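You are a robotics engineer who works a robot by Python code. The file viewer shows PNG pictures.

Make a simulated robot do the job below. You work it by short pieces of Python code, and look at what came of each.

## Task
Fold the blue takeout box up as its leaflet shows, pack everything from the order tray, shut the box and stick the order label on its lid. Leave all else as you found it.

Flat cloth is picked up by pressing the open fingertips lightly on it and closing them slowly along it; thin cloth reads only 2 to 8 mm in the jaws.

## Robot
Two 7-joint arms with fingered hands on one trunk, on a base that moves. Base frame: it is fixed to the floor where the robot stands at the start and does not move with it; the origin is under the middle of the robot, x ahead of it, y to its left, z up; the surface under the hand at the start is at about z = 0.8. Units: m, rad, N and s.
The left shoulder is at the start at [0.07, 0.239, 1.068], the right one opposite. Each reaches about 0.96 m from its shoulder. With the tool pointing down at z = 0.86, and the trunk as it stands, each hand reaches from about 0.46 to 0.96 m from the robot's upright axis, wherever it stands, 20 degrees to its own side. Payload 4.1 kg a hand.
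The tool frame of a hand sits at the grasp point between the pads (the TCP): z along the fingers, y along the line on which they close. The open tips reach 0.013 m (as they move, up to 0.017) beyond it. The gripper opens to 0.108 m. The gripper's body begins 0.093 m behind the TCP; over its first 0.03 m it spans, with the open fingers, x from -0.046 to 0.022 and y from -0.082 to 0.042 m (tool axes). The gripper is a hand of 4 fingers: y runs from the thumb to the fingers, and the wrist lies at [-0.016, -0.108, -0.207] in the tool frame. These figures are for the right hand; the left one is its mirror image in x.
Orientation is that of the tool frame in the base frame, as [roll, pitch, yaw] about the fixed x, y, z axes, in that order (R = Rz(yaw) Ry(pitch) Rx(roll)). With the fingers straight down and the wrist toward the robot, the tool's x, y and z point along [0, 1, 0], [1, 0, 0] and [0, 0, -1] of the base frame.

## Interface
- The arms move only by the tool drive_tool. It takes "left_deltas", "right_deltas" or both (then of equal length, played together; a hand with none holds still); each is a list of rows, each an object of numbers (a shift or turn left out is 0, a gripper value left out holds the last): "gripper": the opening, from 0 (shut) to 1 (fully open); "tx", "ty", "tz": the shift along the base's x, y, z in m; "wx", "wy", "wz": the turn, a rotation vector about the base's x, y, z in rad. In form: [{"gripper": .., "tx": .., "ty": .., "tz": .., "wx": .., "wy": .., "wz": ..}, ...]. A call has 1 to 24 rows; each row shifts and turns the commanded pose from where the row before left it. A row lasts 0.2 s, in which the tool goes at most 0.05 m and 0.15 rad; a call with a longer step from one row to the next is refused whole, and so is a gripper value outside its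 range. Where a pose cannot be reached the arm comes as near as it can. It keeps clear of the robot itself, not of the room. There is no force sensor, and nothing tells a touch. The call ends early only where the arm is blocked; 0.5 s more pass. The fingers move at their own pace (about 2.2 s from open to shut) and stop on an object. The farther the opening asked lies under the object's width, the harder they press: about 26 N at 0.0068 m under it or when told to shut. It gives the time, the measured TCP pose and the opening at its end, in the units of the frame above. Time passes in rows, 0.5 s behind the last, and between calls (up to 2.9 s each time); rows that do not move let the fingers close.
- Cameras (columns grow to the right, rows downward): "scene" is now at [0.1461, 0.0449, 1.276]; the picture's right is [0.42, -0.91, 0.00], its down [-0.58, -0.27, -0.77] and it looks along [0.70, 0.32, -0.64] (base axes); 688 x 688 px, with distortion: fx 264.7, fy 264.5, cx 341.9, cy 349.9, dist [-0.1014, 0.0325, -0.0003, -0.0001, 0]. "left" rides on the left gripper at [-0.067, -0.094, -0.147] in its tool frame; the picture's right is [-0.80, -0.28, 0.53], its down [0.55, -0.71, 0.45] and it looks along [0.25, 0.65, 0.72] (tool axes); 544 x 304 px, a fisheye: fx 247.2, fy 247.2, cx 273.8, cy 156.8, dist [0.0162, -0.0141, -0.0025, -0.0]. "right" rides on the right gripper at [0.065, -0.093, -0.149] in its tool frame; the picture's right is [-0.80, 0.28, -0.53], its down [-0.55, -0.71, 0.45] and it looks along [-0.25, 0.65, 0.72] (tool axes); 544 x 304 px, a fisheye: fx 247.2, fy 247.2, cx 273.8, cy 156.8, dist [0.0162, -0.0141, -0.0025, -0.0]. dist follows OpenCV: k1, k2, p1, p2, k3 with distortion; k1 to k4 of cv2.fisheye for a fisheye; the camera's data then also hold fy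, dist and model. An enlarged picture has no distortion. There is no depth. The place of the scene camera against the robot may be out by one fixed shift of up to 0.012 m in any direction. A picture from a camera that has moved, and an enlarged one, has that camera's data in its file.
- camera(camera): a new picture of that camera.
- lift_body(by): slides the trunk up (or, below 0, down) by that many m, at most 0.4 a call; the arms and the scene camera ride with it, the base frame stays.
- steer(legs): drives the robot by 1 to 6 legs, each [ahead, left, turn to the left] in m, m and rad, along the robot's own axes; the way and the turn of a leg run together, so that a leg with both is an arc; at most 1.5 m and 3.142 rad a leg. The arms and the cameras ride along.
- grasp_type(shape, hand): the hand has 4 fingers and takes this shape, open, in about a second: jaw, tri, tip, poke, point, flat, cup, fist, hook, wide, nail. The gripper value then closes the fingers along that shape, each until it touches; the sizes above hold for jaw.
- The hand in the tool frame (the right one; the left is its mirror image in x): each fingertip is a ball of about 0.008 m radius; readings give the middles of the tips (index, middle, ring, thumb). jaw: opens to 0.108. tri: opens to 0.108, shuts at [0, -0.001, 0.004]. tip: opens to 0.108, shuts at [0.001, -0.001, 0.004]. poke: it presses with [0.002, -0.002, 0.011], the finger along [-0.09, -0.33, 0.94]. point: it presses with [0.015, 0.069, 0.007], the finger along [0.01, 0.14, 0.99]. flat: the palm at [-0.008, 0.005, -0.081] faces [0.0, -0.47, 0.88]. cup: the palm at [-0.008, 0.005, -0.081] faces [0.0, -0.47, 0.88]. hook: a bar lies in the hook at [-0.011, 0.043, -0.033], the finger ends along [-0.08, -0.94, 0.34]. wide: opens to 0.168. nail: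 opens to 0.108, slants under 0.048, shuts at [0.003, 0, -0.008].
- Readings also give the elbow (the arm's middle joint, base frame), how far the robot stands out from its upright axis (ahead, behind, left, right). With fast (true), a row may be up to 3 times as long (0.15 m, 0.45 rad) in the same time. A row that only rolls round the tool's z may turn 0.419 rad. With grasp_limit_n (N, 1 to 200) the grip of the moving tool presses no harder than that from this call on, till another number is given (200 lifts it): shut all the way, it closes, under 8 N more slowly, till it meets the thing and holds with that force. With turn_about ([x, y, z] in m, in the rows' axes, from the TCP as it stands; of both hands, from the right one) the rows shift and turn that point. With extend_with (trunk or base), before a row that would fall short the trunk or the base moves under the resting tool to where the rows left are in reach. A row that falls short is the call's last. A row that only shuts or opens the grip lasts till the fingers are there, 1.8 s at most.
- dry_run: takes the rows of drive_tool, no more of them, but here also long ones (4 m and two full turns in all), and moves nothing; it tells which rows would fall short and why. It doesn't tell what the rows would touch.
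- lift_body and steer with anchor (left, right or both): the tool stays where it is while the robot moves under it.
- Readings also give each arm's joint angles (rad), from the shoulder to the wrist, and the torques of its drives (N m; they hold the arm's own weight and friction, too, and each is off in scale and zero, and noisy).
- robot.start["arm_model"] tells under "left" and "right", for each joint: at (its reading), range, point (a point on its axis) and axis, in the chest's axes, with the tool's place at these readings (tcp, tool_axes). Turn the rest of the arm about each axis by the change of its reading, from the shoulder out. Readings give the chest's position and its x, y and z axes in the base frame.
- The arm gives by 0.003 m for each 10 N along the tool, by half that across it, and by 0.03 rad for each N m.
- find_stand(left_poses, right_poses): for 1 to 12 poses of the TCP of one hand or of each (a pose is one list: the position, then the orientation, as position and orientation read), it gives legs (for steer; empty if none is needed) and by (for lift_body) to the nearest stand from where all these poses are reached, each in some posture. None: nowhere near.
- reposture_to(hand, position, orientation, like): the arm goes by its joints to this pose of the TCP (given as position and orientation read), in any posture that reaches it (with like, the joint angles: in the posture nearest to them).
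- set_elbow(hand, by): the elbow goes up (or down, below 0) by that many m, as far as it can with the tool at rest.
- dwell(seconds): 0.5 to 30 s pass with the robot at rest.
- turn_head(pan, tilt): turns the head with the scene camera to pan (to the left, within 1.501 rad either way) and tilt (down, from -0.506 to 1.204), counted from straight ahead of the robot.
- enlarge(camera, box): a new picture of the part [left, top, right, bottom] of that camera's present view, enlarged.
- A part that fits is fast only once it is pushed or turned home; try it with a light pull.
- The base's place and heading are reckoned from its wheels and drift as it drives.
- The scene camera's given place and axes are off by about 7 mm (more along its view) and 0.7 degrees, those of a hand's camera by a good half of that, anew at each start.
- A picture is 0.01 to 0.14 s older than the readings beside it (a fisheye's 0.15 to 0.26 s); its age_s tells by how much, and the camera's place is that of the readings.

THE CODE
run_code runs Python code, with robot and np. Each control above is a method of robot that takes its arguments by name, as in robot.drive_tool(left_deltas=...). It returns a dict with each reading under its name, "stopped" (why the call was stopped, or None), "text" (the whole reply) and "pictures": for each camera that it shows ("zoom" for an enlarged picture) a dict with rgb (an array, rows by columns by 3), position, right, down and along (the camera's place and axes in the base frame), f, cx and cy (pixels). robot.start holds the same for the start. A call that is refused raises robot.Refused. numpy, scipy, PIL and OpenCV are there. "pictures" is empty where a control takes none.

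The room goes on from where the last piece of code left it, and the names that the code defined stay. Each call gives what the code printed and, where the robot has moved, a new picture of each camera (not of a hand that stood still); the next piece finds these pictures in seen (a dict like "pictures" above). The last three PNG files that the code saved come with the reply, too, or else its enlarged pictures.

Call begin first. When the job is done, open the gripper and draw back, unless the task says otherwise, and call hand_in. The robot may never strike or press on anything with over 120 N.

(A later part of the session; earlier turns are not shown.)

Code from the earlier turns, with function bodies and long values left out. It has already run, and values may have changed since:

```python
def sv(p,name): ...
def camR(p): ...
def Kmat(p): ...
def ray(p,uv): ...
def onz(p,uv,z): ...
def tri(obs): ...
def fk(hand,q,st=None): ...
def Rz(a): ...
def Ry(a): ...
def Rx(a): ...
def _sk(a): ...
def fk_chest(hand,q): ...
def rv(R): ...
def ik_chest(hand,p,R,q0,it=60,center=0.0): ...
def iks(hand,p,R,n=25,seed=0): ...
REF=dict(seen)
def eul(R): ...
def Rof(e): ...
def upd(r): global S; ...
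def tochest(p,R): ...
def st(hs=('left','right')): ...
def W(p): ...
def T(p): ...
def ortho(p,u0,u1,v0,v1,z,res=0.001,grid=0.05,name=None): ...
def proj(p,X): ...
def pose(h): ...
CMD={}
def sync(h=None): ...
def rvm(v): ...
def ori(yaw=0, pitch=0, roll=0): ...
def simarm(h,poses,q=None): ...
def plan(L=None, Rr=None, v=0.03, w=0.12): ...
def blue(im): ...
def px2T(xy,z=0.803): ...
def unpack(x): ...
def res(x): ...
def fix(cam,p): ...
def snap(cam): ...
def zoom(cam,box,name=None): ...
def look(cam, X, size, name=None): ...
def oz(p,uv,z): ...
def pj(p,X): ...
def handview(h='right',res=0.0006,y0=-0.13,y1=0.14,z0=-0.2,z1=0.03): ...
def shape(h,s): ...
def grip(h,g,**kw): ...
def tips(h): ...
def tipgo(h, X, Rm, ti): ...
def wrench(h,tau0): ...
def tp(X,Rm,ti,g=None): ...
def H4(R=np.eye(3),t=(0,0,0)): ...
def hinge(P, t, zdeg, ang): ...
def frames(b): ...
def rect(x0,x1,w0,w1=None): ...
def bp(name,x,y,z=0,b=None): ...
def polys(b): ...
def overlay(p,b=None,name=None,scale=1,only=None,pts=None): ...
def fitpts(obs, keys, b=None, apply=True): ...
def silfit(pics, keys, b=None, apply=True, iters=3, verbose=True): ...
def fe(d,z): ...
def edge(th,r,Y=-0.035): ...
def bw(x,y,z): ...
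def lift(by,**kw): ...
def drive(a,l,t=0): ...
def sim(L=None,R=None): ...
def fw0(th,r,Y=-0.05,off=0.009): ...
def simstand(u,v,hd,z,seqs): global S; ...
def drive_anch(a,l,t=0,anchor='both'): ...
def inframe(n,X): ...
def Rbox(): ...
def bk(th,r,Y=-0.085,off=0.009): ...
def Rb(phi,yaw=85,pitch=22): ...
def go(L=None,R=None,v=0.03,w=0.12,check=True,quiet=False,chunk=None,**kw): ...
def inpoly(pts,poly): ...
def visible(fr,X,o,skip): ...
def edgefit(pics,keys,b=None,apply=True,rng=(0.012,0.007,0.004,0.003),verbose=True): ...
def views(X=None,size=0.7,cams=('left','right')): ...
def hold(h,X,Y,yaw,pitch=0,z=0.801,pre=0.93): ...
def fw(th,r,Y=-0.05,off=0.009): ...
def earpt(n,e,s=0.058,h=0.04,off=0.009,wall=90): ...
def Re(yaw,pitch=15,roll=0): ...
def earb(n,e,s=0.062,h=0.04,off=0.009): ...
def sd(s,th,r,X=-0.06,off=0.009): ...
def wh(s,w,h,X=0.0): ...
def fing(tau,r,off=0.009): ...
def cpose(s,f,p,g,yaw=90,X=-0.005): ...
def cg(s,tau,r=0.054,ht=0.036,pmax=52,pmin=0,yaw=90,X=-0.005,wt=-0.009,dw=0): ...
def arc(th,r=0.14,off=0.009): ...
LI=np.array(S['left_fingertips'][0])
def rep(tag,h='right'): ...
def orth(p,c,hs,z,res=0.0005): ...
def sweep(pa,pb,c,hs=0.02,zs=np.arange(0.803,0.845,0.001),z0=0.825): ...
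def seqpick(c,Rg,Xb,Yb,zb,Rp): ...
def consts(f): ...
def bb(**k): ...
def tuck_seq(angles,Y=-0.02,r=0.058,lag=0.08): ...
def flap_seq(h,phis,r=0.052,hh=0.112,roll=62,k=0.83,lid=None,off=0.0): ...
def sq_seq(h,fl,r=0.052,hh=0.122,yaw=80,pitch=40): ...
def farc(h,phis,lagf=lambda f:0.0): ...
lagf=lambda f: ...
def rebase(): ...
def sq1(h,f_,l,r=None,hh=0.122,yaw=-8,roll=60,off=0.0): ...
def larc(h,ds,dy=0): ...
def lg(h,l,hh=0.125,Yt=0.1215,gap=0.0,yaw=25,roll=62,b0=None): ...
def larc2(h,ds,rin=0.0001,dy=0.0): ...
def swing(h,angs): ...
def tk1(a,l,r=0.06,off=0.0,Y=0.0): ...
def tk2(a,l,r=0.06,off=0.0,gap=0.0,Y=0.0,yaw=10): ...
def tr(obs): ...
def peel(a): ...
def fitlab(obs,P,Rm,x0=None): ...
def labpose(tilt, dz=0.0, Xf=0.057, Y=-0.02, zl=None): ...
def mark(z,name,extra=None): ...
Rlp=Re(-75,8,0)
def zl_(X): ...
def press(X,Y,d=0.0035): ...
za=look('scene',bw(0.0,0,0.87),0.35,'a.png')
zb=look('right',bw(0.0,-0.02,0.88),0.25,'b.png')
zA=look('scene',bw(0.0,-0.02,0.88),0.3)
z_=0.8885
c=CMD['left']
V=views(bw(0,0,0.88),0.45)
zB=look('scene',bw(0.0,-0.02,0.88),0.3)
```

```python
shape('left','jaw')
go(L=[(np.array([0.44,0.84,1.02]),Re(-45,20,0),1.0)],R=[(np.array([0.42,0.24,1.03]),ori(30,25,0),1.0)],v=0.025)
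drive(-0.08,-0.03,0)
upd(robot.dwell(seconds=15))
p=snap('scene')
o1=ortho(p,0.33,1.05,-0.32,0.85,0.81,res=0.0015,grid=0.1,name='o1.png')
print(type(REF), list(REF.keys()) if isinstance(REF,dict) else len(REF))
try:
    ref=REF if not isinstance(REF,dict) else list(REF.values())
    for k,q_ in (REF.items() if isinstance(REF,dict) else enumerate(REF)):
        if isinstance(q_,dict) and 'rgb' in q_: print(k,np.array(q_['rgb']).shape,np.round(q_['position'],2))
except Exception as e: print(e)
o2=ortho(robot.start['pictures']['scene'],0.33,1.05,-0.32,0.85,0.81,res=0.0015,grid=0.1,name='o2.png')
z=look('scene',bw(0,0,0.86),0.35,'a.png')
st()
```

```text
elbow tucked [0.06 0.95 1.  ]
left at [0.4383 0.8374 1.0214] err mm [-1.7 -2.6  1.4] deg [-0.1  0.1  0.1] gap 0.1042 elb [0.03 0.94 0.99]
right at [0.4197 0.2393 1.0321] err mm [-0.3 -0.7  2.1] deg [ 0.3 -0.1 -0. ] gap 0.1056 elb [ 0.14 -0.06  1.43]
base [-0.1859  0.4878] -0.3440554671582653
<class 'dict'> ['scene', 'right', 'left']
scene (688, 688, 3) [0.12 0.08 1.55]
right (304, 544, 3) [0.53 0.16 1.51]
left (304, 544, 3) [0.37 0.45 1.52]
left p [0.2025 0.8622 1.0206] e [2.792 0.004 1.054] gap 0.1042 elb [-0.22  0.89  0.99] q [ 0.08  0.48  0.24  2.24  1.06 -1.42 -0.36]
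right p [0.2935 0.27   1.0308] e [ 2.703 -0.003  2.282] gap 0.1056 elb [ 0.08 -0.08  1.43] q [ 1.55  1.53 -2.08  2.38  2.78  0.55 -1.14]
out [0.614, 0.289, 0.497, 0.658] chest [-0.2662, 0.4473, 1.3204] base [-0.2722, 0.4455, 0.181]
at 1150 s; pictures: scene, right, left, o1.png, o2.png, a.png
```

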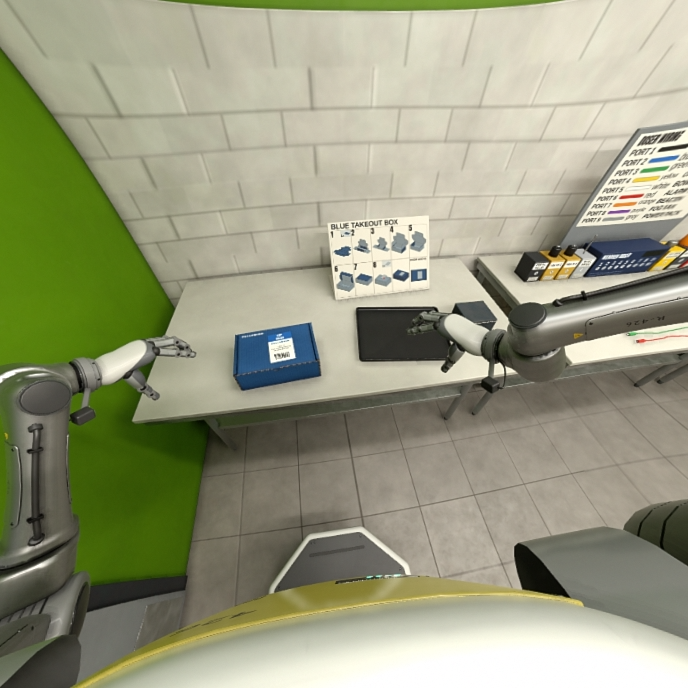

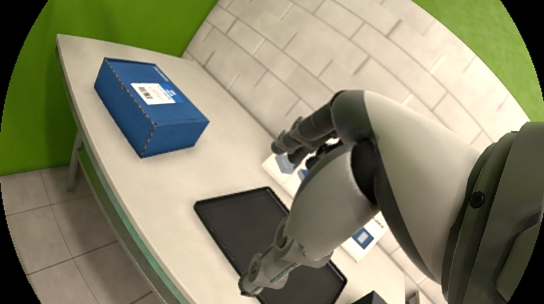

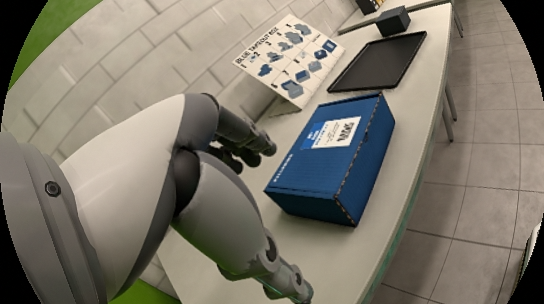

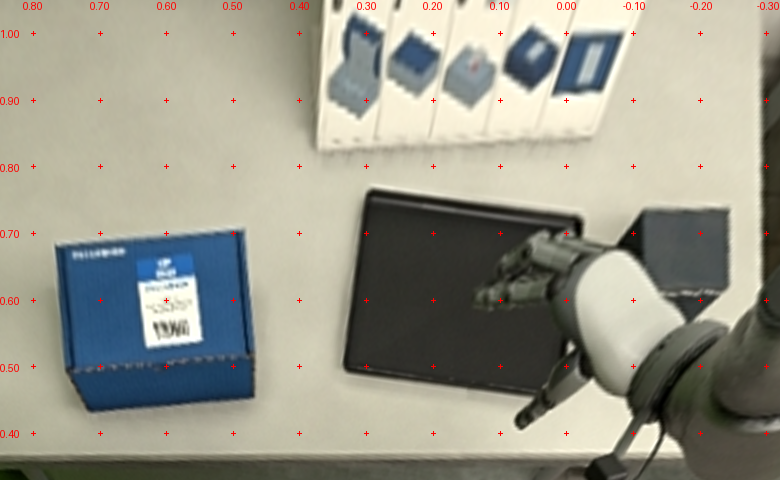

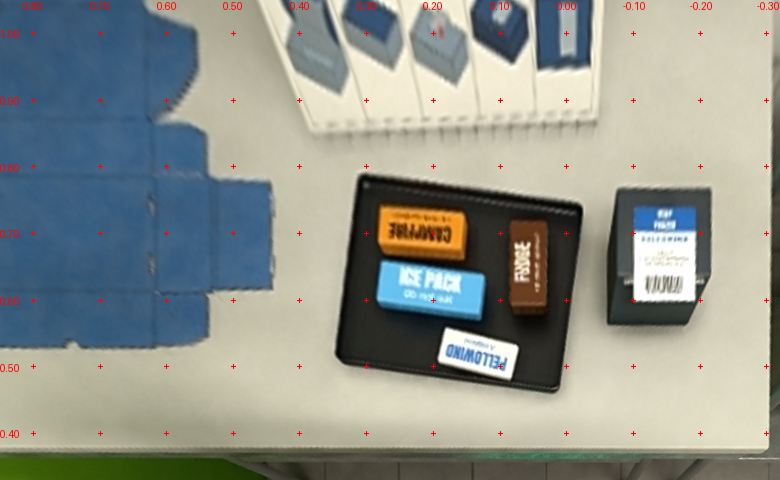

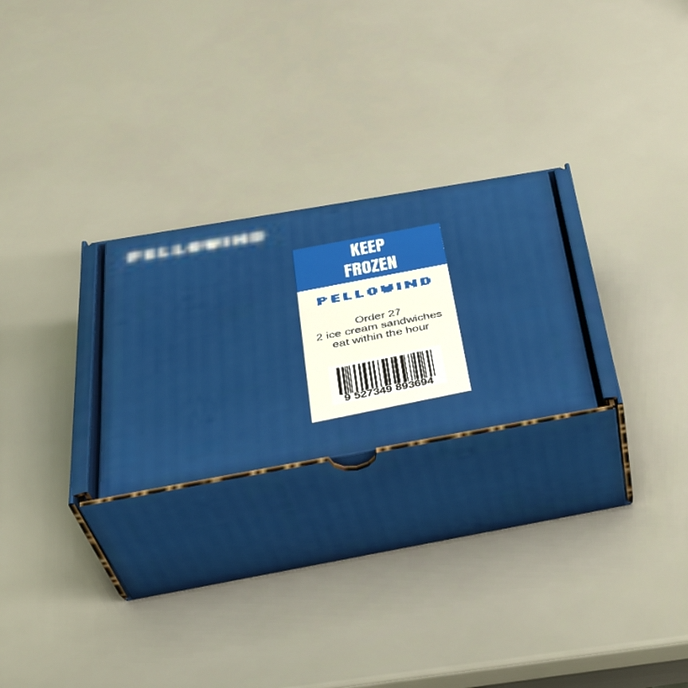

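Request:
hand_in()

```text
Handed in.
```

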